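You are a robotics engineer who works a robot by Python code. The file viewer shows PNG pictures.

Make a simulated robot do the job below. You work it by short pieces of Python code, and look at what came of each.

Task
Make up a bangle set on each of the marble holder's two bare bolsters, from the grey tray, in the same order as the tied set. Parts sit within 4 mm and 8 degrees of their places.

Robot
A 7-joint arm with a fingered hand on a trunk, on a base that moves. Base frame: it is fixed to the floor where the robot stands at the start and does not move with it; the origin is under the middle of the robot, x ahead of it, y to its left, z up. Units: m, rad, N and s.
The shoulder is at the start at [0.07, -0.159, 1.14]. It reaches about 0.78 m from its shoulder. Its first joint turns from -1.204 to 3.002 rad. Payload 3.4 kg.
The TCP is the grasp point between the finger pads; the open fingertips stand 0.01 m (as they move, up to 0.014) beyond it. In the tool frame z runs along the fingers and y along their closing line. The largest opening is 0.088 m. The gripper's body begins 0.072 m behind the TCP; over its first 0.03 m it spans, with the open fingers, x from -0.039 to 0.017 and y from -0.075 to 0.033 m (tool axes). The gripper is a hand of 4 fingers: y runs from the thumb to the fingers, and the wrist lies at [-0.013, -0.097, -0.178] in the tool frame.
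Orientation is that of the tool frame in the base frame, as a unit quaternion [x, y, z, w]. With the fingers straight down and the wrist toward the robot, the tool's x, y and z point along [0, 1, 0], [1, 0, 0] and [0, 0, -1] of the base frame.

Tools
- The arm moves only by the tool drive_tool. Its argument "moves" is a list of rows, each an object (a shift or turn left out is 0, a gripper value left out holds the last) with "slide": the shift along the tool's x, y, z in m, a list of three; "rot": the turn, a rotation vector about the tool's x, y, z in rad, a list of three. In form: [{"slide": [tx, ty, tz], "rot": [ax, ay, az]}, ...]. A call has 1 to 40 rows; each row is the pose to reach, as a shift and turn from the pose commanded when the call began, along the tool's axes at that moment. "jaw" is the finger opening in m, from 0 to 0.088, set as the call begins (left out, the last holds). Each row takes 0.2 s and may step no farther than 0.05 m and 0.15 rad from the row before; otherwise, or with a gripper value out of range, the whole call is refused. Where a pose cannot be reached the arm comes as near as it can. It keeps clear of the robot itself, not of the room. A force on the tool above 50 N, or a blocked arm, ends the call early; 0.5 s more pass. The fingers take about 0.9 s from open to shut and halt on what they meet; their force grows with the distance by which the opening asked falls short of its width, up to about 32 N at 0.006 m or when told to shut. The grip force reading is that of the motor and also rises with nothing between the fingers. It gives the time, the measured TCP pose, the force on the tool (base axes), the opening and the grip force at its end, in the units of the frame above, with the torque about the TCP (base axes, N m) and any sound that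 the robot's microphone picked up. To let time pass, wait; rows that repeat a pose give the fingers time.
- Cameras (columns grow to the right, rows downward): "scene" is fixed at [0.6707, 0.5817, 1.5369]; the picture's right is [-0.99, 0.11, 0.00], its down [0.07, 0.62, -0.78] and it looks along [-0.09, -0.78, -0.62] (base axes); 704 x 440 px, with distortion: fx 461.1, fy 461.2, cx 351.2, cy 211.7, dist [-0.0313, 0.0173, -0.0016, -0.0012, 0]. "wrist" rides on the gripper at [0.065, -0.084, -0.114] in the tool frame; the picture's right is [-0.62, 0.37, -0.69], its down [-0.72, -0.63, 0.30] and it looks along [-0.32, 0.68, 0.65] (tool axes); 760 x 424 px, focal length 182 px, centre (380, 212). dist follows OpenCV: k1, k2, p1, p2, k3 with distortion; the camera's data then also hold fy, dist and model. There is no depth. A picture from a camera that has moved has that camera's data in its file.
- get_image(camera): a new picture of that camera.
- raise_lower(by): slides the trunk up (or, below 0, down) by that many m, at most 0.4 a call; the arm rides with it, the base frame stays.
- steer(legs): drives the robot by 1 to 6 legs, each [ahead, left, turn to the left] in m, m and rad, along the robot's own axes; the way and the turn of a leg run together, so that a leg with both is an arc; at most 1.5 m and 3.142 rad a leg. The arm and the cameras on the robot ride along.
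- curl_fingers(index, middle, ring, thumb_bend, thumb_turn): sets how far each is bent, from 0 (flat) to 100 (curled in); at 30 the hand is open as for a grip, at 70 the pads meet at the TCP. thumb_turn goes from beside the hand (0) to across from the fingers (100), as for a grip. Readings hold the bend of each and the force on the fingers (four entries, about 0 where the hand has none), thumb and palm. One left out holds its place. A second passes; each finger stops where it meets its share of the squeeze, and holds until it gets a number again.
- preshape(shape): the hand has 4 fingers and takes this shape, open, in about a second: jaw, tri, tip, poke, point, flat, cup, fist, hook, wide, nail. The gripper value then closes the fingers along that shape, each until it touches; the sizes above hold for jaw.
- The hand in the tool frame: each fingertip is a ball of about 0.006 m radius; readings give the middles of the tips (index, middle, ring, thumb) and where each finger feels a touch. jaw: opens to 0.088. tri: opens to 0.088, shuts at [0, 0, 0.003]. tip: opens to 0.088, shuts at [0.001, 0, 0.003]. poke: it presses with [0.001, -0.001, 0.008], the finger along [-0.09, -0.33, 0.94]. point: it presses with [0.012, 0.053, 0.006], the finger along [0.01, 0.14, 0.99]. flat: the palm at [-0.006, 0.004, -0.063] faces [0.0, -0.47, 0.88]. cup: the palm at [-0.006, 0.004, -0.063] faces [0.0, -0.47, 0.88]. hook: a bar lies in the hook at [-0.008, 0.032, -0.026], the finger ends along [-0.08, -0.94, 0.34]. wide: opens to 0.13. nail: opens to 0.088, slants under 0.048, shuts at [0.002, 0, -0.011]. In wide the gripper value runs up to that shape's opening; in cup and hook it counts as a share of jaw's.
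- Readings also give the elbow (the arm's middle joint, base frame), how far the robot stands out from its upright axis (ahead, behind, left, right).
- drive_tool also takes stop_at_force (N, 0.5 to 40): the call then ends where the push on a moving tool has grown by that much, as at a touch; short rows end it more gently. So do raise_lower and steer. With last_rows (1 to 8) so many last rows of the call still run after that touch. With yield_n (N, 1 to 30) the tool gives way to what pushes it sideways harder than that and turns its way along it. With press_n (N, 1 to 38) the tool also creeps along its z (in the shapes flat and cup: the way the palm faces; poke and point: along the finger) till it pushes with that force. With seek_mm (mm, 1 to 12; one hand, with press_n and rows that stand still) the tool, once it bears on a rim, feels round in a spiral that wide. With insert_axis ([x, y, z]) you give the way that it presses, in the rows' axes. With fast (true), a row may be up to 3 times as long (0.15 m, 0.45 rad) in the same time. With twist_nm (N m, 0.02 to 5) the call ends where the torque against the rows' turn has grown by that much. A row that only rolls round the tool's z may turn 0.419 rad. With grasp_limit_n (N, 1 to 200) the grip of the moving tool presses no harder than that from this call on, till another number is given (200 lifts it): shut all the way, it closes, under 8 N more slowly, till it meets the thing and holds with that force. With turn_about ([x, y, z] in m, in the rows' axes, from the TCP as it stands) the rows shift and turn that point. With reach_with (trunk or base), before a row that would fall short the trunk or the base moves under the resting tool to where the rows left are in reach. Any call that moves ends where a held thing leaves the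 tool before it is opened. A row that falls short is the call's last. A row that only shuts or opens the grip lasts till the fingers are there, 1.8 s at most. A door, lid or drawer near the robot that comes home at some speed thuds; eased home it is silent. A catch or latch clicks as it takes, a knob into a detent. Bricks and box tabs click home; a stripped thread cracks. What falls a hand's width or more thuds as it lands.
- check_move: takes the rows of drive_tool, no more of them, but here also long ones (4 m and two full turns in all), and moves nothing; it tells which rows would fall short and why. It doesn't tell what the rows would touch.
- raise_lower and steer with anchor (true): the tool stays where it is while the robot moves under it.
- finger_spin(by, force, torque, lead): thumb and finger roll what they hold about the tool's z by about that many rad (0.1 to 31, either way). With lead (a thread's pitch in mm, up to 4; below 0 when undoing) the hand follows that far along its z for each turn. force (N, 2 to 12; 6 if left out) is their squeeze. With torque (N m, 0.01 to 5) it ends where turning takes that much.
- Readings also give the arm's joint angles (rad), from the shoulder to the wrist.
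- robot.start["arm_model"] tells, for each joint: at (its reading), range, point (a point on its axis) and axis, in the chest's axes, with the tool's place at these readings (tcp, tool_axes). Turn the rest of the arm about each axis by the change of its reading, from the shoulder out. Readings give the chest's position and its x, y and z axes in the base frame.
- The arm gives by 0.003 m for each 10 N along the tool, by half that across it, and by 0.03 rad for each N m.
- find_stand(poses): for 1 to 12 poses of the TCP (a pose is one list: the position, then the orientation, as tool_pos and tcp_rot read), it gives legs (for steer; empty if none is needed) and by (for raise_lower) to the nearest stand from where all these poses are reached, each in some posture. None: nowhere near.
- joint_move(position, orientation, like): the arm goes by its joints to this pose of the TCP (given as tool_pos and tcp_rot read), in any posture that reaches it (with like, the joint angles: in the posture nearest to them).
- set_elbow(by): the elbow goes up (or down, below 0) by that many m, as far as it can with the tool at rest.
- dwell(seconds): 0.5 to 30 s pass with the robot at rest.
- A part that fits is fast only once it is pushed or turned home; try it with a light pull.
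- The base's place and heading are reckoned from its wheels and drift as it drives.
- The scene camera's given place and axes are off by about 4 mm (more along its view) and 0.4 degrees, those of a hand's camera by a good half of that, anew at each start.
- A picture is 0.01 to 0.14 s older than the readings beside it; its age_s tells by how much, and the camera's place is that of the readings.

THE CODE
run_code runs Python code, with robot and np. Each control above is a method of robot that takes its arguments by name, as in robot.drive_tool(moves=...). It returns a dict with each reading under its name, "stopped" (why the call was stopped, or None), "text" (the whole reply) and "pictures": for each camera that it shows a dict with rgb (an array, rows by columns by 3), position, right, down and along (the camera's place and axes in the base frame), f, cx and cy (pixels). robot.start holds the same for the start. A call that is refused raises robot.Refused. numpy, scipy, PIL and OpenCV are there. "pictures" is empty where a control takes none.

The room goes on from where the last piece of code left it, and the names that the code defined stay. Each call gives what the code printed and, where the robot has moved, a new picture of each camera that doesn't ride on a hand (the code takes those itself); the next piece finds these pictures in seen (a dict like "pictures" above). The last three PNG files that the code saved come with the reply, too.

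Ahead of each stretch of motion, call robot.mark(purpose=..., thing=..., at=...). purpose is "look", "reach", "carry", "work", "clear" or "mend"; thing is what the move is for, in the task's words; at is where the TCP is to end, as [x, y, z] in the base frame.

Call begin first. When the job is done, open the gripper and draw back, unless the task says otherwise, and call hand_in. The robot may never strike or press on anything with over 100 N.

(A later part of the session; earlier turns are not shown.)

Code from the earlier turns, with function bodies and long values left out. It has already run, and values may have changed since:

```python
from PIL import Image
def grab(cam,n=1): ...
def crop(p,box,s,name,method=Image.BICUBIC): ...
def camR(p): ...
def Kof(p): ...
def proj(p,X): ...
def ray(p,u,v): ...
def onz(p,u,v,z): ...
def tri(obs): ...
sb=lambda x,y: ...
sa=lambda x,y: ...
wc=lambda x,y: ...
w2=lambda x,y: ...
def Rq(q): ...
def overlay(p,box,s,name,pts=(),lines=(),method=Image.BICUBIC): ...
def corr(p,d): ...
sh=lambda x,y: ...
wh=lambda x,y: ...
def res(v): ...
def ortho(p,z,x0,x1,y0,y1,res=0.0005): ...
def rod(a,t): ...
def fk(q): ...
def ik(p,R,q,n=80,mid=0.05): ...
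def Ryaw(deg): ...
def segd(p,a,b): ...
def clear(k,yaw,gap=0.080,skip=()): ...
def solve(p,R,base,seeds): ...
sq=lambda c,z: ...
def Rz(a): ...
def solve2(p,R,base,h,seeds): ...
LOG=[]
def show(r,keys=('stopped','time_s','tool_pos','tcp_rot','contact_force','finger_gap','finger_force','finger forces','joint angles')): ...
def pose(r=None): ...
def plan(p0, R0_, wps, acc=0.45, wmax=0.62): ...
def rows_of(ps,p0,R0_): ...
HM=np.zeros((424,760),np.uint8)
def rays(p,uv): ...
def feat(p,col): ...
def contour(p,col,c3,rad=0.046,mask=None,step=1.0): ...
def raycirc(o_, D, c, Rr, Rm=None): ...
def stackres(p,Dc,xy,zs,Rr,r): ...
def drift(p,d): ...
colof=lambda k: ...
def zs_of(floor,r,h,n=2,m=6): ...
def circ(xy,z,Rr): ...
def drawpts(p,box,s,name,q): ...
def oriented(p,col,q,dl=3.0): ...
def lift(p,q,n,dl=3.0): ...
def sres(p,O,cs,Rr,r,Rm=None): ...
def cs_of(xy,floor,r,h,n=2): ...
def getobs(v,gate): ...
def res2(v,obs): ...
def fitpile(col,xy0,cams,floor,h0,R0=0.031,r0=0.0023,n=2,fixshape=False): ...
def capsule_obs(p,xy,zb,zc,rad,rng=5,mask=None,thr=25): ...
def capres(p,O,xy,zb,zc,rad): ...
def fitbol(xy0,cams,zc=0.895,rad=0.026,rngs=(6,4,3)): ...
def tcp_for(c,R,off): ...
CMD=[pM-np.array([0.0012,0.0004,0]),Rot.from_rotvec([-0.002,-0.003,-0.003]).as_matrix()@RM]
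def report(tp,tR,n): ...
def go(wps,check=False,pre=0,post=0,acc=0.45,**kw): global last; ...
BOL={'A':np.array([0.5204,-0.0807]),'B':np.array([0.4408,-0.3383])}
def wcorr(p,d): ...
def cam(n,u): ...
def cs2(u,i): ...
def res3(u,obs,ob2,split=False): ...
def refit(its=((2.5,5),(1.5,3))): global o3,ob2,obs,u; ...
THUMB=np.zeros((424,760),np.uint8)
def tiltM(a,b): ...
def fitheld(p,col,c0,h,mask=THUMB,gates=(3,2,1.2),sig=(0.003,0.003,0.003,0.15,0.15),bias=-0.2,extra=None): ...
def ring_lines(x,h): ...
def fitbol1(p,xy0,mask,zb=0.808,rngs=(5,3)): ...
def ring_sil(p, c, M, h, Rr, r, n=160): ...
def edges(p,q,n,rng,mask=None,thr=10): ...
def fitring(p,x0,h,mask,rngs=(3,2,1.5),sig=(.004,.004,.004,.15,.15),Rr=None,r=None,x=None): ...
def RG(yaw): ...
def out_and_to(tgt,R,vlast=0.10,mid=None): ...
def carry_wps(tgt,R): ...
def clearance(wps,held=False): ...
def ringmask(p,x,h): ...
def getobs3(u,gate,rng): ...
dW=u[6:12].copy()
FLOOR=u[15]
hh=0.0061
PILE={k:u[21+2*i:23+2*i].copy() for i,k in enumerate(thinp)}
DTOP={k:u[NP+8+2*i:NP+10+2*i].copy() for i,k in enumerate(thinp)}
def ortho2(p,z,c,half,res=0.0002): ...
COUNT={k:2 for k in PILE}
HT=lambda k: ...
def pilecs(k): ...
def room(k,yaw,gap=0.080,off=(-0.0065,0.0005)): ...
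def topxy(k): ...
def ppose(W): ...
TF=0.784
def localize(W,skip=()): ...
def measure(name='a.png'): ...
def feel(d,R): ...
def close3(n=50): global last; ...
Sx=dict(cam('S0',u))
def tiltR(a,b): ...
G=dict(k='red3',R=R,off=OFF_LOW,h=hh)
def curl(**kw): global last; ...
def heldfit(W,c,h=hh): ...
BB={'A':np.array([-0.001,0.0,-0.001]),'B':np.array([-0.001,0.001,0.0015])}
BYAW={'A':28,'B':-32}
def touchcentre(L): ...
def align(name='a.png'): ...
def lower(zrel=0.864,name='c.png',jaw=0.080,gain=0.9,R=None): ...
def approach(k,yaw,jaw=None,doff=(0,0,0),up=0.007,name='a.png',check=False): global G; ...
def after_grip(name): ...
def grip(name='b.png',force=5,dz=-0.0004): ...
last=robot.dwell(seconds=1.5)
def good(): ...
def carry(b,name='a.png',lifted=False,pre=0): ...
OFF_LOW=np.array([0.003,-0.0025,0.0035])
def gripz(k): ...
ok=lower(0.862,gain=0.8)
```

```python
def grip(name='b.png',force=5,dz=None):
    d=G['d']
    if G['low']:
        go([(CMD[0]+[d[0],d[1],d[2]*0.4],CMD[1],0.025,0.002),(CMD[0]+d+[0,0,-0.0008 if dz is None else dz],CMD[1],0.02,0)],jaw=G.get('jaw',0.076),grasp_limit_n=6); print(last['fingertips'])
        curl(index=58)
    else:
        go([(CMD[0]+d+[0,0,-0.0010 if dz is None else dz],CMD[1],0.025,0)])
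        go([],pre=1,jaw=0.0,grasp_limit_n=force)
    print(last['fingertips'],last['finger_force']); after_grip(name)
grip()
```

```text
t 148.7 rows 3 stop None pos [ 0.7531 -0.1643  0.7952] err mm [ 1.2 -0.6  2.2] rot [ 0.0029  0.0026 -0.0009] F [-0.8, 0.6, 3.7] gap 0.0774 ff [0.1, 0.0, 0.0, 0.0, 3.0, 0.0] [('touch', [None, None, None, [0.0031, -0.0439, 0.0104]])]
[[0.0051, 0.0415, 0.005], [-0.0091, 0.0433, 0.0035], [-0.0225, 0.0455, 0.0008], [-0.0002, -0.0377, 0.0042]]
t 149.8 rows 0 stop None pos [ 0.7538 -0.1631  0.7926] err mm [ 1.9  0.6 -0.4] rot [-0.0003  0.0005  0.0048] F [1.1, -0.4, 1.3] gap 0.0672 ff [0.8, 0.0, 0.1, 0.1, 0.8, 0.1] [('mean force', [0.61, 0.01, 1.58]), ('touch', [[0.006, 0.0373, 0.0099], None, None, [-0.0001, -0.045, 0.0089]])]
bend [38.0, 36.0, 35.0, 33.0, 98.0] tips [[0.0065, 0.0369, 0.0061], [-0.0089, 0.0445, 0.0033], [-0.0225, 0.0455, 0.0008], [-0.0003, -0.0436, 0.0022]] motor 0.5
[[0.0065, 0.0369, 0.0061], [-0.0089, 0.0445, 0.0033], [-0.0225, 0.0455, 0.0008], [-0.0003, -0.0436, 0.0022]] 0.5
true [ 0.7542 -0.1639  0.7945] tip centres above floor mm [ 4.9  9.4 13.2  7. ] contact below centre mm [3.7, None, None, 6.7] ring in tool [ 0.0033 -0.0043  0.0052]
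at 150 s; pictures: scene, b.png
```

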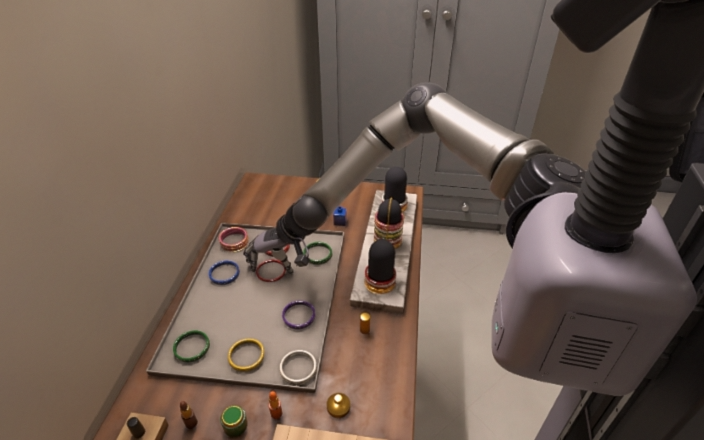

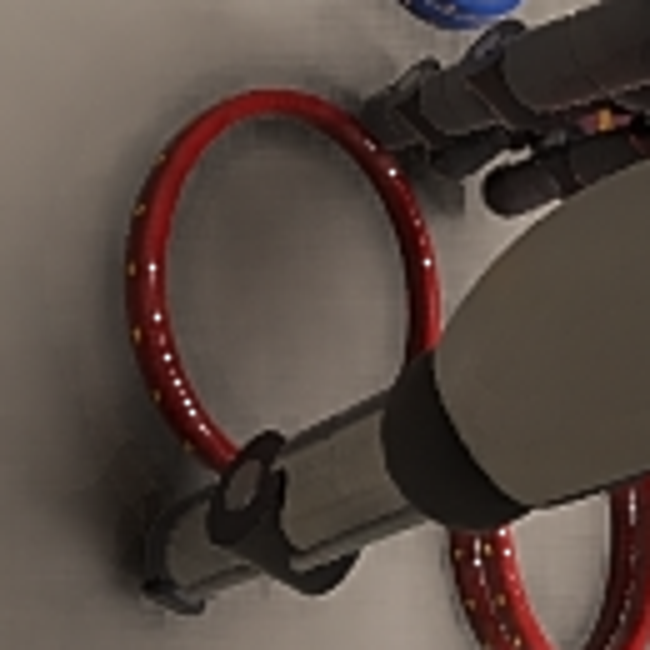

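```python
go([(CMD[0]+[0,0,0.0014],CMD[1],0.02,0)]); print(last['fingertips'])
curl(thumb_bend=50,index=50)
after_grip('b.png')
```

```text
STOPPED time_s: 150.9
tool_pos: [0.7544, -0.1645, 0.7942]
tcp_rot: [0.792, 0.609, -0.03, 0.043]
contact_force: [-0.7, 0.6, 0.6]
torque: [0.01, 0.01, -0.01]
finger_gap: 0.0636
finger_force: 0.0
shape: fingers
bend: [41.0, 36.0, 35.0, 33.0, 98.0]
finger forces: [0.3, 0.0, 0.0, 0.1, 0.0, 0.0]
fingertips: [[0.0057, 0.0329, 0.0063], [-0.0089, 0.0445, 0.0033], [-0.0225, 0.0455, 0.0008], [0.0001, -0.045, 0.0028]]
touch: [[0.0061, 0.0333, 0.0119], -, -, -]
joint angles: [1.799, 0.838, 0.679, 1.614, -2.396, -0.487, 1.325]
elbow: [0.4337, -0.1676, 1.1592]
joints allow a turn about the tool's z of: [2.443, -1.745]
trunk travel left (down, up): [-0.759, 0.081]
robot x, y, heading: [0.3071, 0.2585, -0.358]
stands out: [0.631, 0.26, 0.26, 0.432]
chest position: [0.3051, 0.2577, 1.1364]
chest axes: [[0.9359, -0.3521, -0.0007], [0.3521, 0.9359, 0.0014], [0.0001, -0.0016, 1.0]]
stopped in row 1: the held thing left the tool; the commanded pose is now the measured one
t 150.9 rows 1 stop stopped in row 1: the held thing left the tool; the commanded pose is now the measured one pos [ 0.7544 -0.1645  0.7942] err mm [ 2.5 -0.8 -0.2] rot [-0.0003  0.0004  0.002 ] F [-0.7, 0.6, 0.6] gap 0.0636 ff [0.3, 0.0, 0.0, 0.1, 0.0, 0.0] [('touch', [[0.0061, 0.0333, 0.0119], None, None, None]), ('stopped in row 1', 'the held thing left the tool; the commanded pose is now the measured one')]
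[[0.0057, 0.0329, 0.0063], [-0.0089, 0.0445, 0.0033], [-0.0225, 0.0455, 0.0008], [0.0001, -0.045, 0.0028]]
t 152.4 rows 0 stop None pos [ 0.7544 -0.1644  0.7943] err mm [ 1.9  0.7 -0.3] rot [-0.      0.0001  0.0028] F [0.0, -0.5, 0.1] gap 0.0635 ff [0.1, 0.1, 0.0, 0.1, 0.3, 0.0] [('mean force', [-0.04, 0.03, 0.2])]
bend [37.0, 36.0, 35.0, 37.0, 98.0] tips [[0.0045, 0.0391, 0.0045], [-0.0089, 0.0445, 0.0033], [-0.0225, 0.0455, 0.0008], [0.0008, -0.0394, 0.0026]] motor 0.5
Traceback (most recent call last):
  File "code80", line 4, in <module>
    after_grip('b.png')
    ~~~~~~~~~~^^^^^^^^^
  File "code63", line 5, in after_grip
    c=np.array([tc[0]+.0004,tc[1]-.0005,0]); c[2]=(Pt[2]-zmid-dn[:2]@c[:2])/dn[2]; G['c']=c
                ~~^^^
TypeError: 'NoneType' object is not subscriptable
at 152 s; pictures: scene
```

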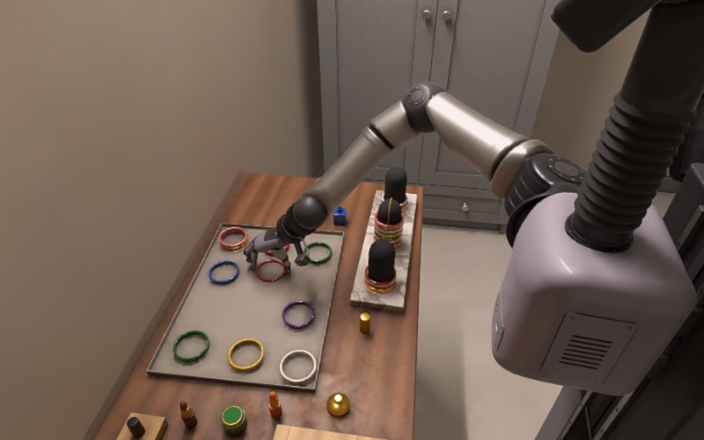

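```python
CMD[:]=[np.array([0.7544,-0.1645,0.7942]),pose()[1]]
last=robot.dwell(seconds=0.5); report(*CMD,0); print(last['fingertips'],last['bend'])
W=grab('wrist',3); x,p,ob=localize(W,skip=('red2',)); print('true',ppose(W)[0]+x[:3]); print(heldfit(W,[0.003,-0.002,0.006])); crop(W,(300,190,430,320),5,'b.png')
```

```text
t 153.0 rows 0 stop None pos [ 0.7544 -0.1644  0.7943] err mm [0.  0.1 0.1] rot [0. 0. 0.] F [-0.5, 0.7, 0.9] gap 0.0624 ff [0.4, 0.1, 0.1, 0.0, 0.9, 0.0] [('mean force', [-0.29, 0.52, 0.02]), ('touch', [[0.0052, 0.0372, 0.0061], None, None, [0.0044, -0.0368, 0.0075]])]
[[0.0055, 0.0423, 0.0048], [-0.0089, 0.0445, 0.0033], [-0.0225, 0.0455, 0.0008], [0.0021, -0.0343, 0.003]] [36.0, 36.0, 35.0, 42.0, 98.0]
true [ 0.7534 -0.1637  0.7959]
(array([0.0043, 0.0017, 0.0061]), array([ 0.026, -0.029]), 0.23, 0.79)
at 153 s; pictures: scene, b.png
```

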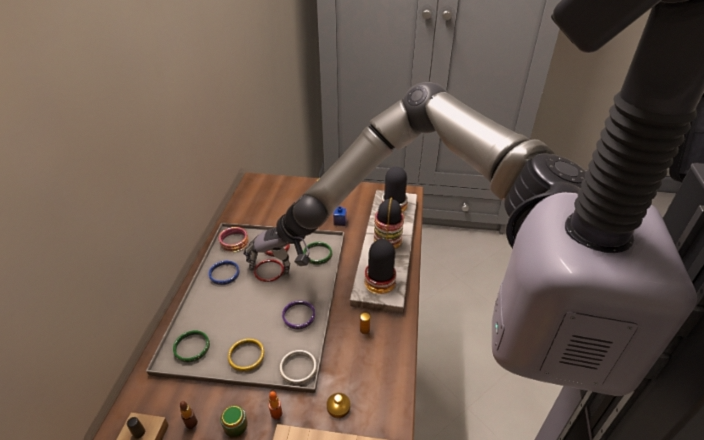

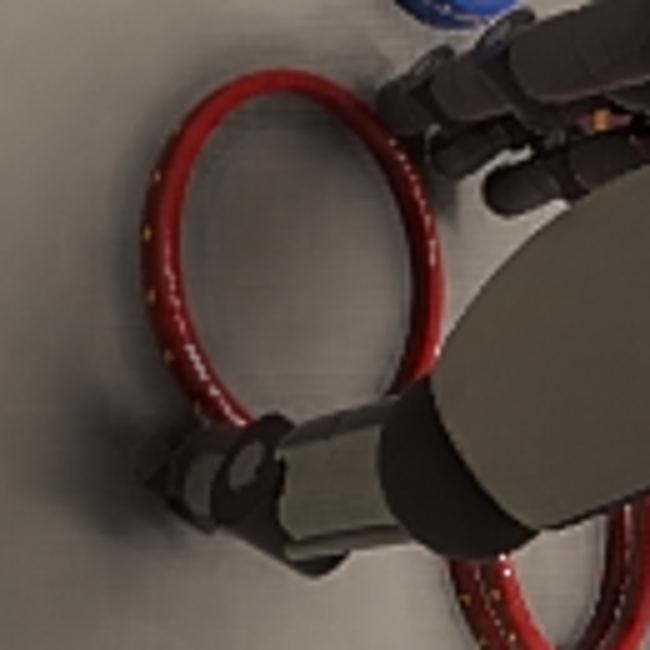

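```python
RT_LOW=tiltR(0.10,-0.04)
R=Ryaw(-15)@RT_LOW; c=CMD[0]+CMD[1]@np.array([0.0,0.006,0]); c[2]=CMD[0][2]
robot.mark(purpose='mend',thing='red bangle on the tray, not yet pinched',at=[0.76,-0.166,0.795])
go([(c,R,0.02,0)],pre=2,jaw=0.074); print(last['fingertips'],last['bend'])
G.update(R=R,RT=RT_LOW)
curl(index=58)
if touchcentre(last) is not None: after_grip('b.png')
```

```text
t 155.0 rows 4 stop None pos [ 0.7582 -0.1672  0.7958] err mm [-2.  -1.2  1.6] rot [0.0066 0.0016 0.0004] F [-1.1, 0.6, 2.0] gap 0.0696 ff [0.0, 0.0, 0.0, 0.1, 2.4, 0.0] [('touch', [None, None, None, [0.0048, -0.0439, 0.0088]])]
[[0.005, 0.0393, 0.0036], [-0.0095, 0.042, 0.0025], [-0.0228, 0.0438, -0.0003], [0.0025, -0.0383, 0.0028]] [39.0, 36.0, 36.0, 41.0, 98.0]
t 156.5 rows 0 stop None pos [ 0.7586 -0.1673  0.796 ] err mm [-1.6 -1.3  1.8] rot [0.0066 0.0016 0.0004] F [0.0, -0.4, 2.9] gap 0.0606 ff [1.7, 0.0, 0.0, 0.1, 3.4, 0.0] [('mean force', [-0.13, 0.04, 2.19]), ('touch', [[0.0054, 0.0332, 0.0056], None, None, [0.0048, -0.0384, 0.0064]])]
bend [41.0, 36.0, 36.0, 41.0, 98.0] tips [[0.0058, 0.0365, 0.0056], [-0.0095, 0.042, 0.0025], [-0.0228, 0.0438, -0.0003], [0.002, -0.0382, 0.0029]] motor 2.7
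true [ 0.7588 -0.1649  0.7956] tip centres above floor mm [ 6.9 11.6 15.7  7.2] contact below centre mm [0.1, None, None, 3.8] ring in tool [ 0.0049 -0.0031  0.0062]
at 156 s; pictures: scene, b.png
```

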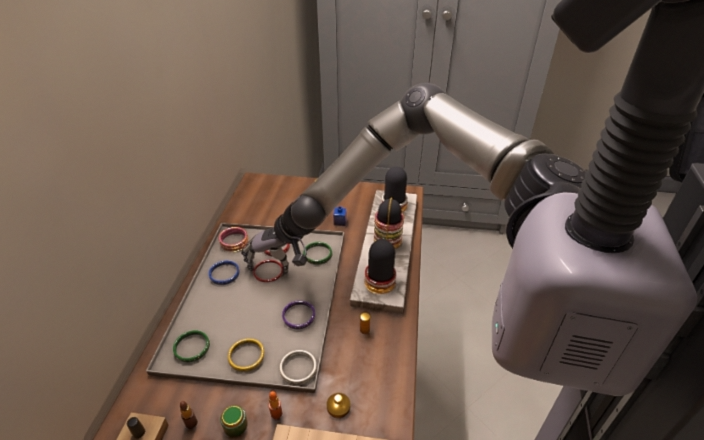

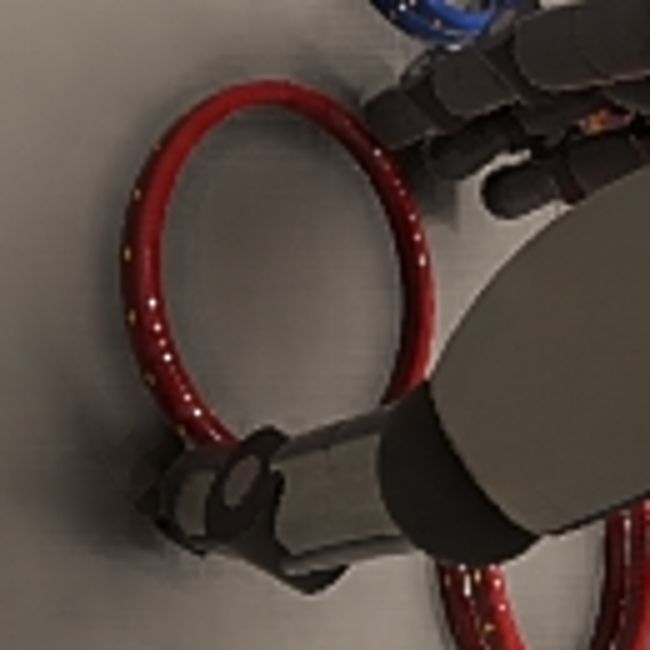

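```python
def liftcheck(name='b.png',press=0.0,pre=0):
    p0=CMD[0].copy(); k=G['k']
    robot.mark(purpose='carry',thing=colof(k)+' bangle from the tray',at=[float(a) for a in p0+[0,0,0.012]])
    if press: go([(p0+[0,0,-press],CMD[1],0.008,0)],pre=pre)
    go([(p0+[0,0,0.004],CMD[1],0.015,0.001),(p0+[0,0,0.012],CMD[1],0.03,0)],acc=0.2)
    tp=np.array(last['fingertips']); dn=pose()[1].T@[0,0,-1.]; T=last.get('touch') or [None]*4
    below=[None if t is None else round(float(1000*(np.array(t)-f)@dn),1) for t,f in zip(T,tp)]
    W=grab('wrist',3); crop(W,(300,190,430,320),5,name); tc=touchcentre(last); print(tp.tolist(),last['bend'],'below',below)
    if tc is None or last['stopped']: return False
    hf=heldfit(W,[tc[0]+.0005,tc[1]-.0005,G['c'][2]]); G['c']=hf[0]; Rm=ppose(W)[1]; n=Rm.T@tiltM(*hf[1])[:,2]
    above=[round(float(1000*((f-hf[0]-[-0.0009,0.0018,0.0018])@n-hh/2)),1) for f in tp[[0,3]]]
    print('held',hf,'tip centres above top edge mm (index, thumb)',above)
    return max(above)<1.9 and max(b for b in below if b is not None)<2.6 and last['finger forces'][4]>1.0
print(liftcheck())
```

```text
t 157.5 rows 3 stop None pos [ 0.7586 -0.1645  0.807 ] err mm [-1.6  1.5  0.8] rot [ 0.0063 -0.0011  0.0021] F [-0.7, -0.7, -0.9] gap 0.0605 ff [1.4, 0.0, 0.0, 0.0, 1.5, 0.0] [('touch', [[0.0068, 0.0326, 0.0067], None, None, [0.0026, -0.0331, 0.0035]])]
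[[0.0058, 0.0365, 0.0056], [-0.0095, 0.042, 0.0025], [-0.0228, 0.0438, -0.0003], [0.002, -0.0382, 0.0029]] [41.0, 36.0, 36.0, 42.0, 98.0] below [1.3, None, None, 0.5]
held (array([ 0.0046, -0.0003,  0.0086]), array([ 0.002, -0.009]), 0.17, 0.88) tip centres above top edge mm (index, thumb) [2.6, 3.4]
False
at 157 s; pictures: scene, b.png
```

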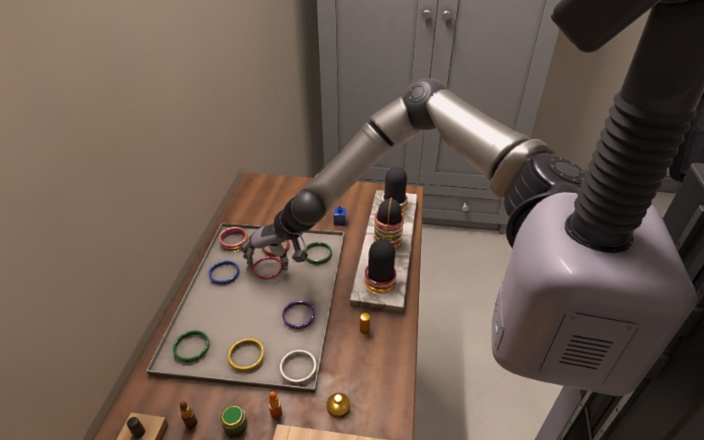

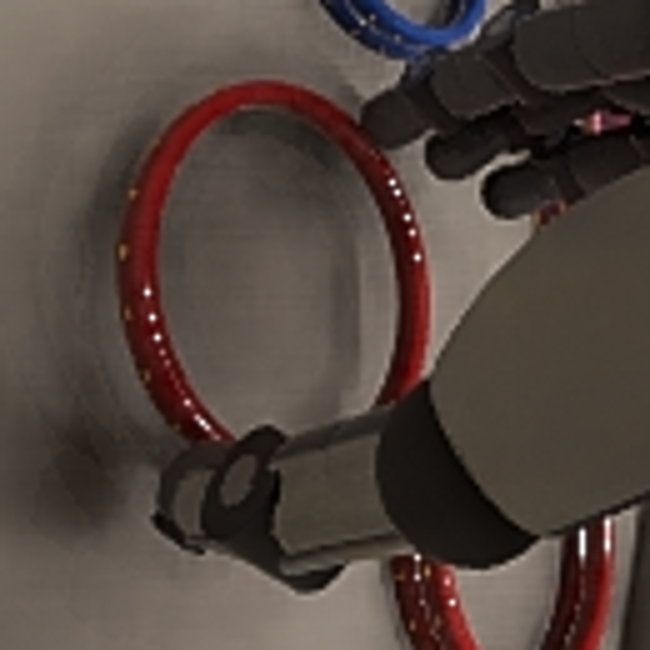

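```python
G['c']=np.array([0.0046,-0.0005,0.008]); BB['B']=np.array([-0.002,0.0,0.001])
carry('B',lifted=True)
```

```text
clear {'A': 109, 'B': 2, 'M': 49}
STOPPED time_s: 158.8
tool_pos: [0.7433, -0.1748, 0.8785]
tcp_rot: [0.804, 0.593, -0.026, 0.044]
contact_force: [-0.2, -0.6, -0.7]
torque: [-0.03, 0.01, 0.0]
finger_gap: 0.055
finger_force: 0.2
shape: fingers
bend: [43.0, 36.0, 36.0, 43.0, 98.0]
finger forces: [0.1, 0.0, 0.1, 0.0, 0.0, 0.1]
fingertips: [[0.0056, 0.0339, 0.0052], [-0.0095, 0.042, 0.0025], [-0.0228, 0.0438, -0.0003], [0.0017, -0.0363, 0.0033]]
joint angles: [2.124, 0.913, 0.552, 1.768, -2.142, -0.557, 1.143]
elbow: [0.3994, -0.1726, 1.2123]
joints allow a turn about the tool's z of: [2.793, -0.175]
trunk travel left (down, up): [-0.759, 0.081]
robot x, y, heading: [0.3071, 0.2584, -0.358]
stands out: [0.625, 0.26, 0.26, 0.448]
chest position: [0.3076, 0.2596, 1.1366]
chest axes: [[0.9359, -0.3521, -0.0026], [0.3521, 0.936, 0.0009], [0.0021, -0.0017, 1.0]]
stopped in row 5: the held thing left the tool; the commanded pose is now the measured one
t 158.8 rows 13 stop stopped in row 5: the held thing left the tool; the commanded pose is now the measured one pos [ 0.7433 -0.1748  0.8785] err mm [304.8 166.  -47.9] rot [ 0.005  -0.0024  0.2588] F [-0.2, -0.6, -0.7] gap 0.055 ff [0.1, 0.0, 0.1, 0.0, 0.0, 0.1] [('stopped in row 5', 'the held thing left the tool; the commanded pose is now the measured one')]
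LOST?
at 159 s; pictures: scene
```

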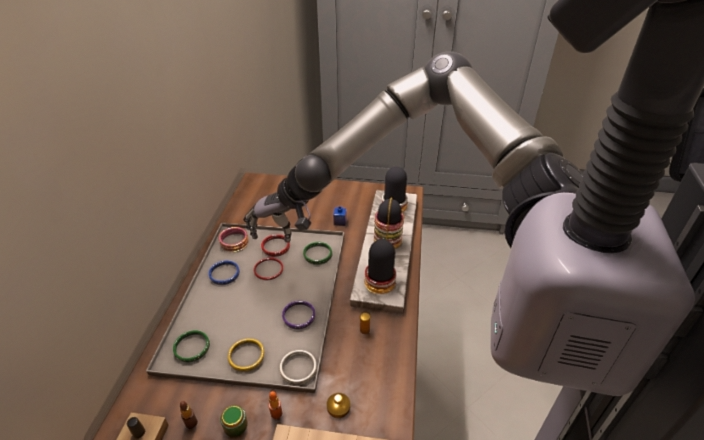

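```python
CMD[:]=list(pose())
W=grab('wrist',3); x,p,ob=localize(W,skip=('red2',)); print(x,ob)
g0=onz(Sx,268.5,268.5,FLOOR+0.003); print(g0)
xr,Q,med,fr=fitring(p,[*g0[:2],FLOOR+hh/2,0,0],hh,HM,rngs=(4,2.5,1.5),sig=(.004,.004,.0001,.002,.002)); print(xr,med,fr)
PILE['red2']=xr[:2].copy(); DTOP['red2']*=0
RT_LOW=tiltR(0.10,-0.036); OFF_LOW=np.array([0.0038,-0.0045,0.0035])
def gripz(k):
    n=COUNT[k]; h=HT(k)
    if h>.008: return max(TF+(n-.5)*h,TF+0.0080)
    return TF+(0.0103 if n==2 else 0.0076)
for y in (-30,-20,-10,0): print(y,room('red2',y,0.078,OFF_LOW[:2]))
R=Ryaw(-22)@RT_LOW; G=dict(k='red2',R=R,off=OFF_LOW,h=hh,RT=RT_LOW,low=True)
T=tcp_for([*PILE['red2'],gripz('red2')],R,OFF_LOW); print(T)
robot.mark(purpose='mend',thing='red bangle that slipped back onto the tray',at=[float(a) for a in T])
b=x[:3]+ppose(W)[0]-CMD[0]
go([(T+[0,0,0.035]-b,R,0.08,0.012),(T+[0,0,0.007]-b,R,0.06,0)],jaw=0.078,grasp_limit_n=10)
measure(); print(last['fingertips'],last['bend'])
```

```text
[-0.001   0.0002  0.0017 -0.0018  0.0023  0.0014] {'green1': 227, 'red1': 71, 'blue': 149, 'purple': 357, 'green2': 178, 'yellow': 179}
[ 0.7574 -0.1656  0.7888]
[ 0.7585 -0.1666  0.7888  0.001   0.0006] 0.14245199508142925 0.9939759036144579
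-30 [21 25 12 52]
-20 [14 24 22 46]
-10 [10 17 26 41]
0 [ 9 11 17 34]
[ 0.7613 -0.1714  0.7956]
t 160.6 rows 7 stop None pos [ 0.7616 -0.1721  0.801 ] err mm [ 0.5 -0.1 -0.8] rot [-0.0019 -0.0015  0.0065] F [0.5, -0.6, 0.4] gap 0.0802 ff [0.0, 0.0, 0.0, 0.1, 0.1, 0.1] []
true [ 0.7615 -0.172   0.8021] true-cmd [0.4 0.  0.3] true-reading [-0.1  0.1  1.1] {'green1': 114, 'red1': 54, 'blue': 169} | ring-map mm [-0.3 -0.4] 0.23 0.87 | move mm [-0.6  0.2 -6.5]
[[0.0055, 0.0438, 0.0042], [-0.0093, 0.0452, 0.0031], [-0.0238, 0.0446, -0.0005], [0.0005, -0.0452, 0.0027]] [34.0, 35.0, 35.0, 33.0, 98.0]
at 161 s; pictures: scene, a.png
```

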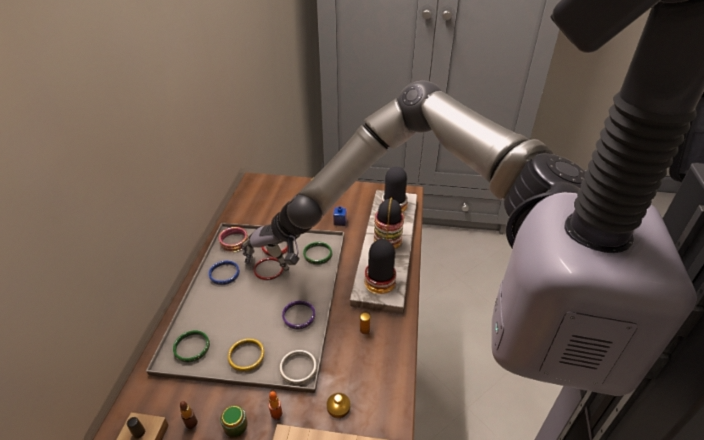

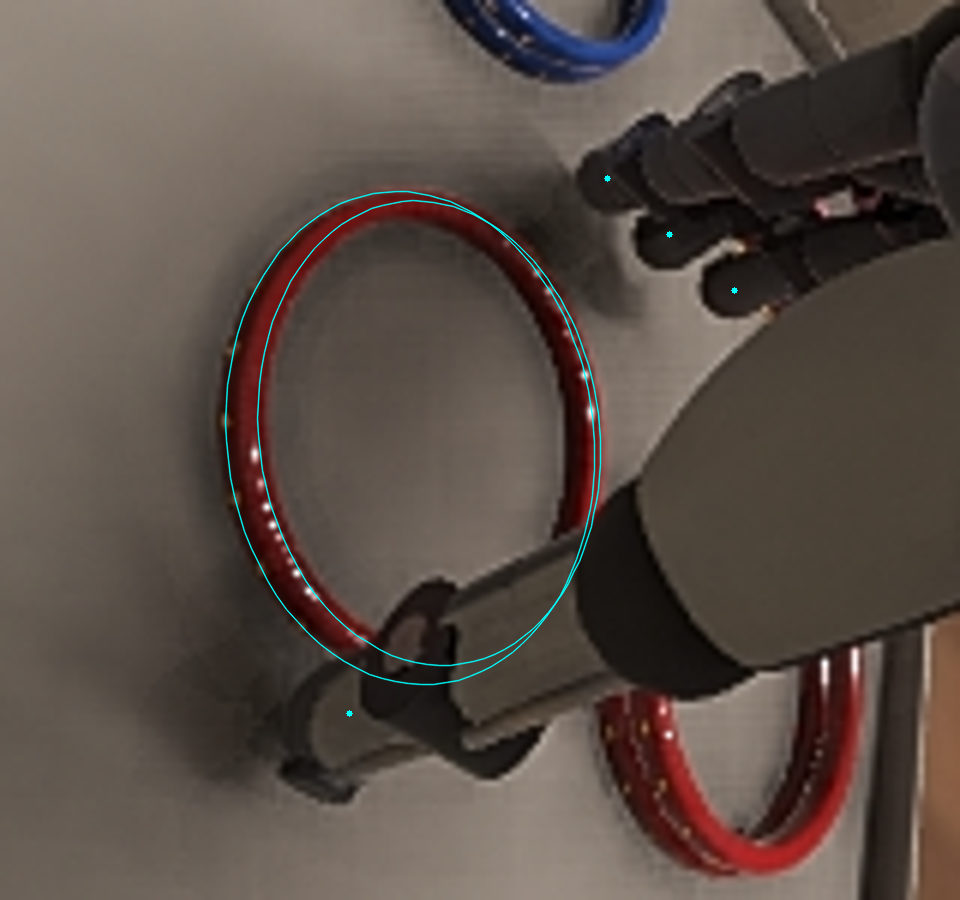

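```python
print({k:v for k,v in last.items() if k not in('pictures','text')})
W=grab('wrist',3); crop(W,(280,170,460,330),5,'a.png')
S=grab('scene',1); Image.fromarray(S['rgb']).resize((1408,880),Image.BICUBIC).save('b.png')
```

```text
{'stopped': None, 'time_s': 160.6, 'tool_pos': [0.7616, -0.1721, 0.801], 'tcp_rot': [0.826, 0.561, -0.031, 0.044], 'contact_force': [0.5, -0.6, 0.4], 'torque': [0.02, -0.01, 0.02], 'finger_gap': 0.0802, 'finger_force': 0.1, 'shape': 'jaw', 'bend': [34.0, 35.0, 35.0, 33.0, 98.0], 'finger forces': [0.0, 0.0, 0.0, 0.1, 0.1, 0.1], 'fingertips': [[0.0055, 0.0438, 0.0042], [-0.0093, 0.0452, 0.0031], [-0.0238, 0.0446, -0.0005], [0.0005, -0.0452, 0.0027]], 'joint angles': [1.819, 0.791, 0.66, 1.588, -2.374, -0.552, 1.435], 'elbow': [0.4476, -0.1608, 1.1702], "joints allow a turn about the tool's z of": [2.094, -1.745], 'trunk travel left (down, up)': [-0.759, 0.081], 'robot x, y, heading': [0.3071, 0.2584, -0.358], 'stands out': [0.641, 0.26, 0.26, 0.423], 'chest position': [0.3055, 0.2573, 1.1365], 'chest axes': [[0.936, -0.3521, -0.0008], [0.3521, 0.936, 0.0014], [0.0002, -0.0016, 1.0]]}
at 161 s; pictures: a.png, b.png
```

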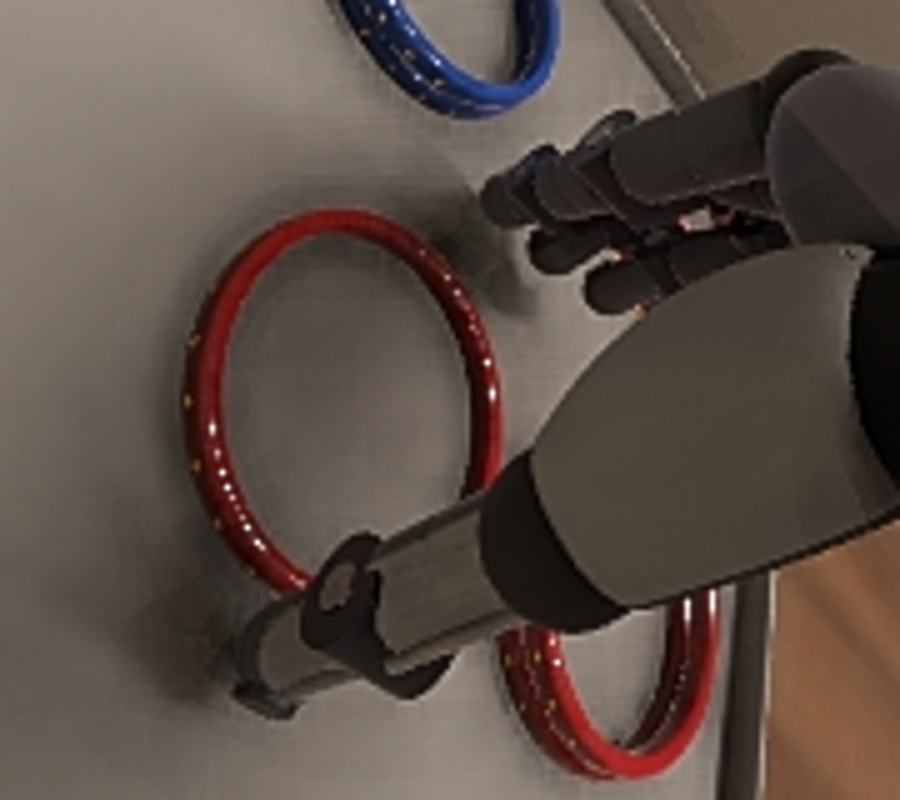

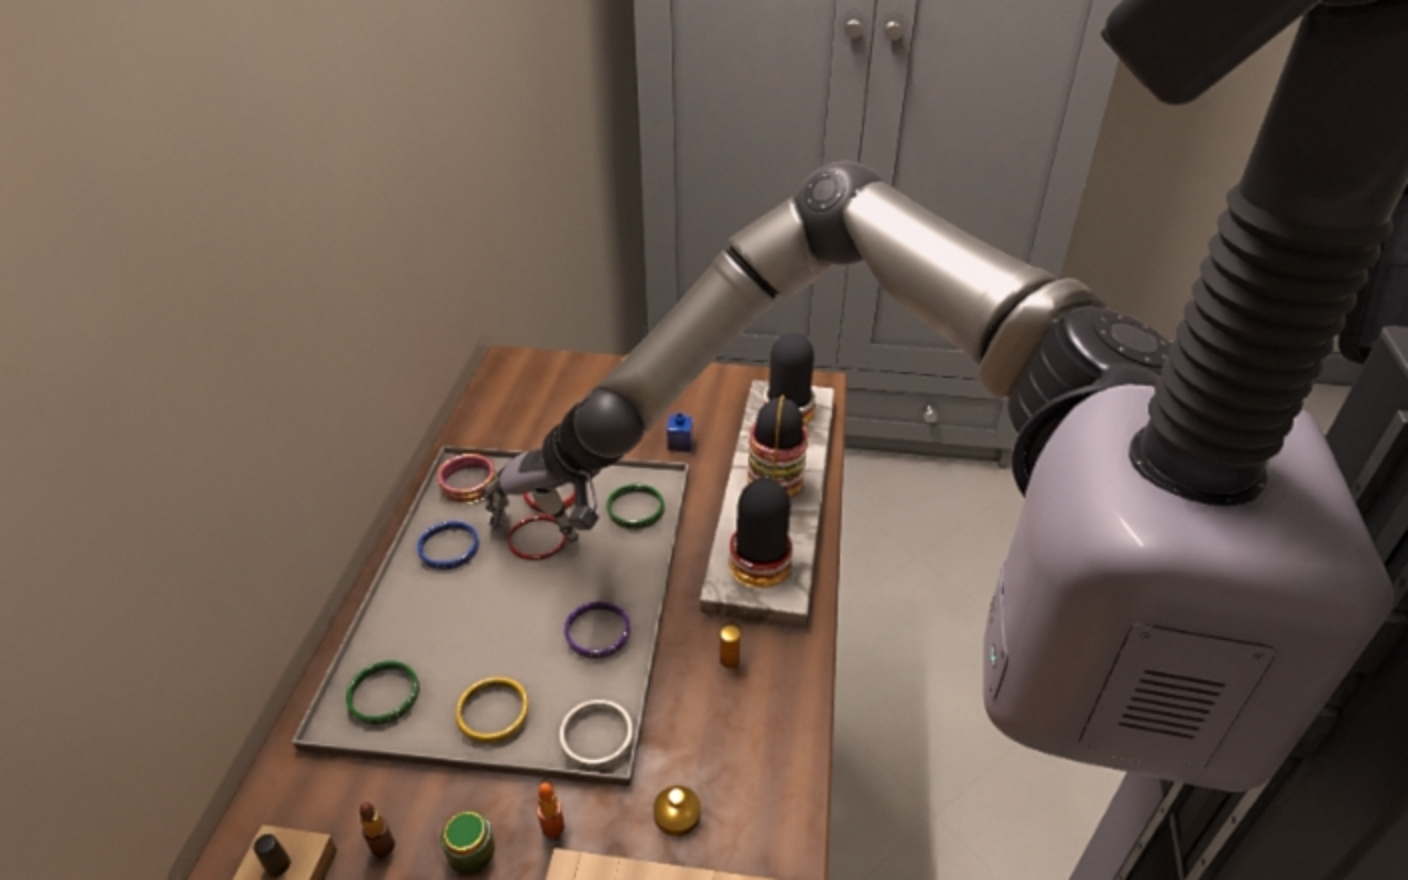

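```python
robot.mark(purpose='mend',thing='red bangle on the grey tray',at=[float(a) for a in G['Pt']+G['d']])
go([(CMD[0]+G['d']+[0,0,-0.0003],CMD[1],0.02,0)])
print(last['fingertips'],last['finger forces'],last.get('touch'))
if max(last['finger forces'])<0.6:
    curl(index=60)
    print(last['finger forces'],last.get('touch'))
    if last.get('touch') and sum(t is not None for t in last['touch'])>=2: after_grip('b.png')
    else: crop(grab('wrist',3),(300,190,430,320),5,'b.png')
```

```text
t 161.5 rows 2 stop None pos [ 0.7604 -0.1719  0.7957] err mm [-0.2 -0.1  0.7] rot [-0.0019 -0.0015  0.0065] F [0.0, -0.5, 0.4] gap 0.0801 ff [0.0, 0.1, 0.0, 0.1, 0.3, 0.0] []
[[0.0055, 0.0438, 0.0042], [-0.0093, 0.0452, 0.0031], [-0.0238, 0.0446, -0.0005], [0.0003, -0.0455, 0.0031]] [0.0, 0.1, 0.0, 0.1, 0.3, 0.0] None
t 163.0 rows 0 stop None pos [ 0.7606 -0.1716  0.7959] err mm [0.  0.2 0.9] rot [-0.0019 -0.0015  0.0065] F [0.6, -0.3, 0.5] gap 0.0622 ff [1.3, 0.1, 0.1, 0.1, 0.7, 0.0] [('mean force', [0.04, 0.04, 0.2]), ('touch', [[0.0069, 0.031, 0.008], None, None, [0.0016, -0.0406, 0.0042]])]
bend [45.0, 35.0, 35.0, 33.0, 98.0] tips [[0.0063, 0.031, 0.006], [-0.0093, 0.0452, 0.0031], [-0.0238, 0.0446, -0.0005], [0.0003, -0.0455, 0.0031]] motor 1.0
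[1.3, 0.1, 0.1, 0.1, 0.7, 0.0] [[0.0069, 0.031, 0.008], None, None, [0.0016, -0.0406, 0.0042]]
true [ 0.7613 -0.1722  0.7956] tip centres above floor mm [ 6.2 11.2 16.2  6.6] contact below centre mm [2.0, None, None, 1.0] ring in tool [ 0.0045 -0.0053  0.0061]
at 163 s; pictures: scene, b.png
```

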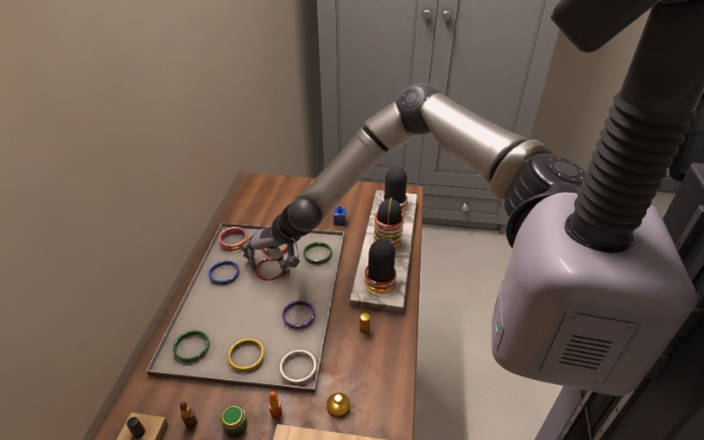

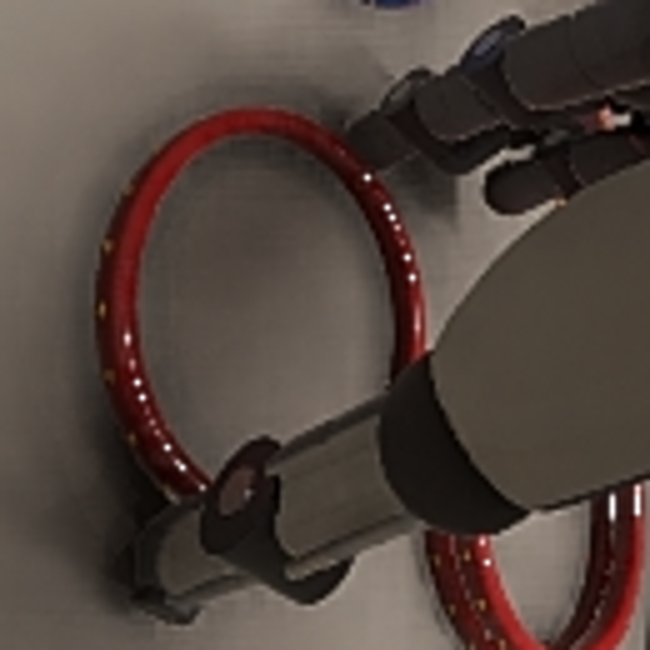

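```python
ok=liftcheck('b.png',press=0.002); print(ok)
```

```text
t 163.7 rows 2 stop None pos [ 0.7605 -0.1715  0.7961] err mm [-0.1  0.3  3.1] rot [-0.0029 -0.0072  0.004 ] F [0.4, -0.2, 3.6] gap 0.0613 ff [4.8, 0.0, 0.0, 0.1, 1.4, 0.1] [('touch', [[0.0063, 0.0293, 0.0093], None, None, [0.0013, -0.043, 0.0035]])]
t 165.0 rows 4 stop None pos [ 0.7593 -0.1721  0.8077] err mm [-1.3 -0.3  0.7] rot [-0.0007 -0.0032  0.0066] F [-0.2, 0.2, -0.4] gap 0.0607 ff [2.2, 0.0, 0.0, 0.0, 2.1, 0.1] [('touch', [[0.0048, 0.0235, 0.0057], None, None, [0.0001, -0.0429, 0.0029]])]
[[0.0062, 0.0271, 0.0052], [-0.0093, 0.0452, 0.0031], [-0.0238, 0.0446, -0.0005], [0.0004, -0.0484, 0.0026]] [48.0, 35.0, 35.0, 32.0, 97.0] below [0.5, None, None, 0.1]
held (array([ 0.0036, -0.0107,  0.0073]), array([-0.015, -0.012]), 0.21, 0.85) tip centres above top edge mm (index, thumb) [1.4, 2.7]
False
at 165 s; pictures: scene, b.png
```

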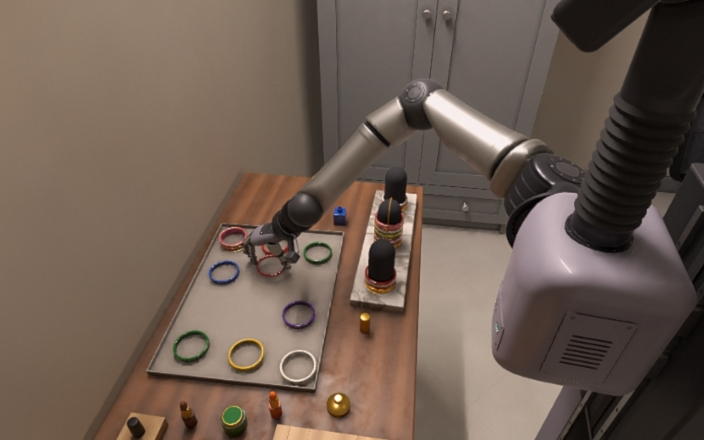

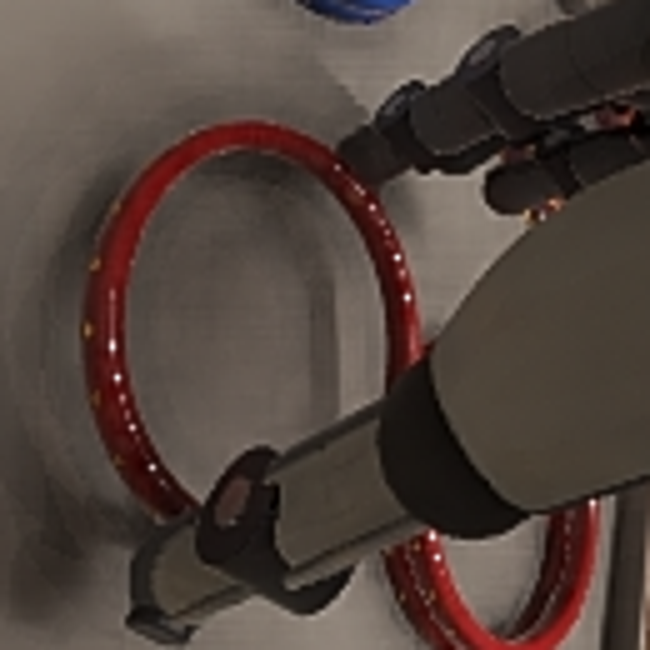

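```python
import time
W1=grab('wrist',3); time.sleep(1.5); r=robot.get_image(camera='wrist'); W2=grab('wrist',3)
print({k:v for k,v in r.items() if k in('time_s','finger forces','touch','fingertips')})
c=G['c']
print(heldfit(W1,c)); print(heldfit(W2,c))
d=np.abs(W1['rgb'].astype(float)-W2['rgb']).mean(2)[190:320,300:430]
im=np.hstack([W2['rgb'][190:320,300:430],np.repeat(np.clip(d*10,0,255).astype(np.uint8)[...,None],3,2)])
Image.fromarray(im).resize((1300,650),Image.BICUBIC).save('a.png')
```

```text
{}
(array([ 0.0035, -0.0105,  0.0076]), array([-0.016, -0.014]), 0.2, 0.85)
(array([ 0.0035, -0.0106,  0.0074]), array([-0.016, -0.012]), 0.21, 0.85)
at 165 s; pictures: a.png
```

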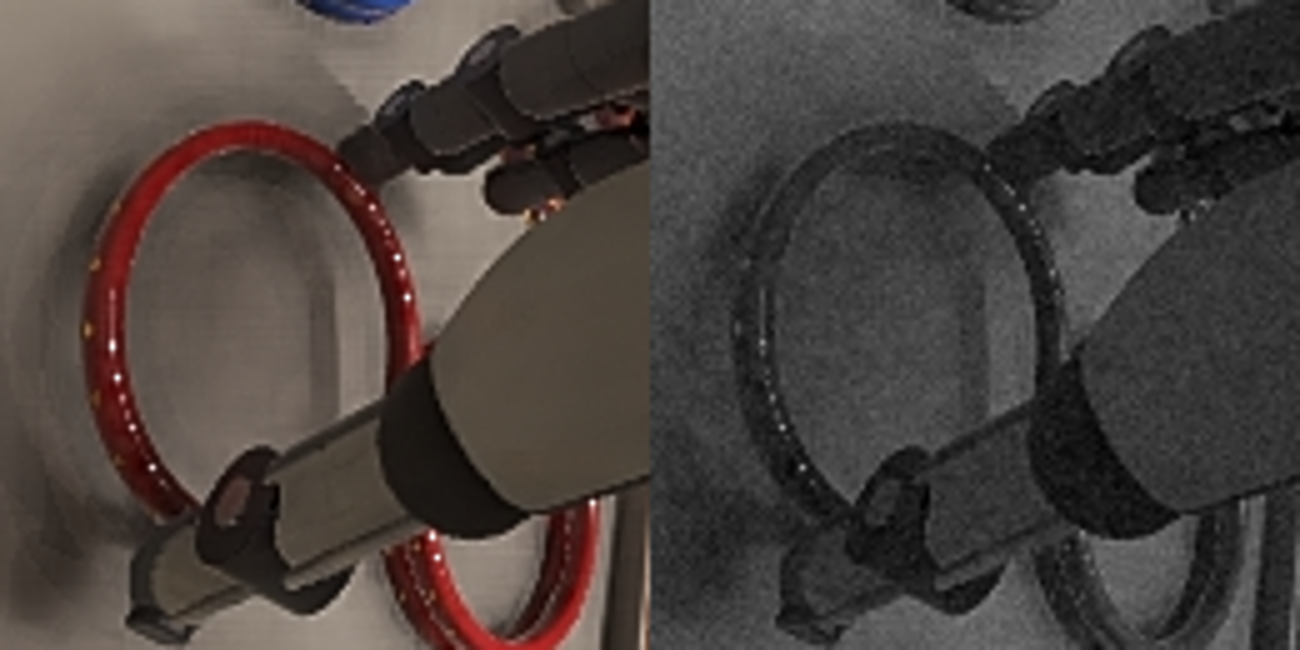

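```python
Wg=G['Wg']
for W_,c0 in ((Wg,[0.0045,-0.0075,0.0065]),(W2,[0.0036,-0.0105,0.007])):
    p=corr(W_,dW); P,Rm=ppose(W_)
    for sg in ((.003,.001,.003,.1,.1),(.01,.01,.01,.1,.1)):
        x,Q,med,fr=fitring(p,np.r_[P+Rm@c0,0,0],hh,THUMB,rngs=(4,2.5,1.5),sig=sg); print((Rm.T@(x[:3]-P)*1000).round(1),x[3:].round(3),round(med,2),round(fr,2))
ims=[]
for W_ in (Wg,W2):
    a=W_['rgb'].astype(float); a=(255*(a/255)**0.6).astype(np.uint8)
    ims.append(np.vstack([a[275:325,315:365],a[200:250,350:400]]))
im=np.hstack(ims); Image.fromarray(im).resize((1000,1000),Image.BICUBIC).save('a.png')
```

```text
[ 3.9 -7.5  7.1] [-0.011 -0.019] 0.21 0.77
[ 3.8 -7.2  7.5] [-0.014 -0.021] 0.21 0.78
[  3.5 -10.6   7.3] [-0.016 -0.012] 0.21 0.85
[  3.5 -10.5   7.6] [-0.017 -0.014] 0.22 0.85
at 165 s; pictures: a.png
```

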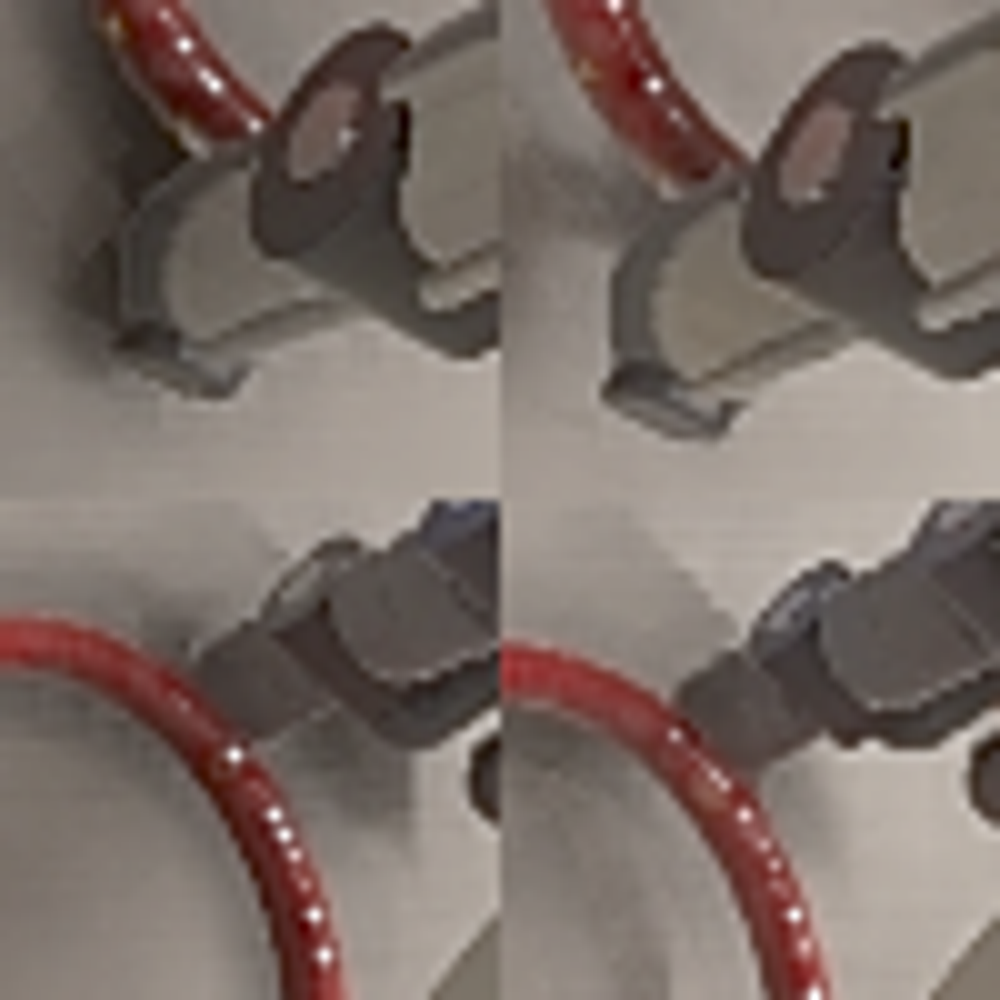

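```python
last=robot.dwell(seconds=1.0); LOG.append({k:v for k,v in last.items() if k!='pictures'})
print(last['finger forces'],last.get('touch'),last['fingertips'])
W3=grab('wrist',4)
print(heldfit(W2,c)); print(heldfit(W3,c))
def nd(A,B,box=(300,190,430,320)):
    a=A['rgb'].astype(float)[box[1]:box[3],box[0]:box[2]]; b=B['rgb'].astype(float)[box[1]:box[3],box[0]:box[2]]
    a*=b.mean((0,1))/a.mean((0,1)); return a,b
a,b=nd(W2,W3); im=np.hstack([b,np.clip(128+4*(b-a),0,255)]).astype(np.uint8)
Image.fromarray(im).resize((1300,650),Image.BICUBIC).save('a.png')
```

```text
[2.2, 0.1, 0.0, 0.1, 2.2, 0.0] [[0.0047, 0.0231, 0.0058], None, None, [0.0013, -0.0429, 0.0033]] [[0.0062, 0.0271, 0.0052], [-0.0093, 0.0452, 0.0031], [-0.0238, 0.0446, -0.0005], [0.0004, -0.0484, 0.0026]]
(array([ 0.0035, -0.0106,  0.0074]), array([-0.016, -0.012]), 0.21, 0.85)
(array([ 0.0035, -0.0106,  0.0074]), array([-0.015, -0.014]), 0.2, 0.85)
at 166 s; pictures: scene, a.png
```

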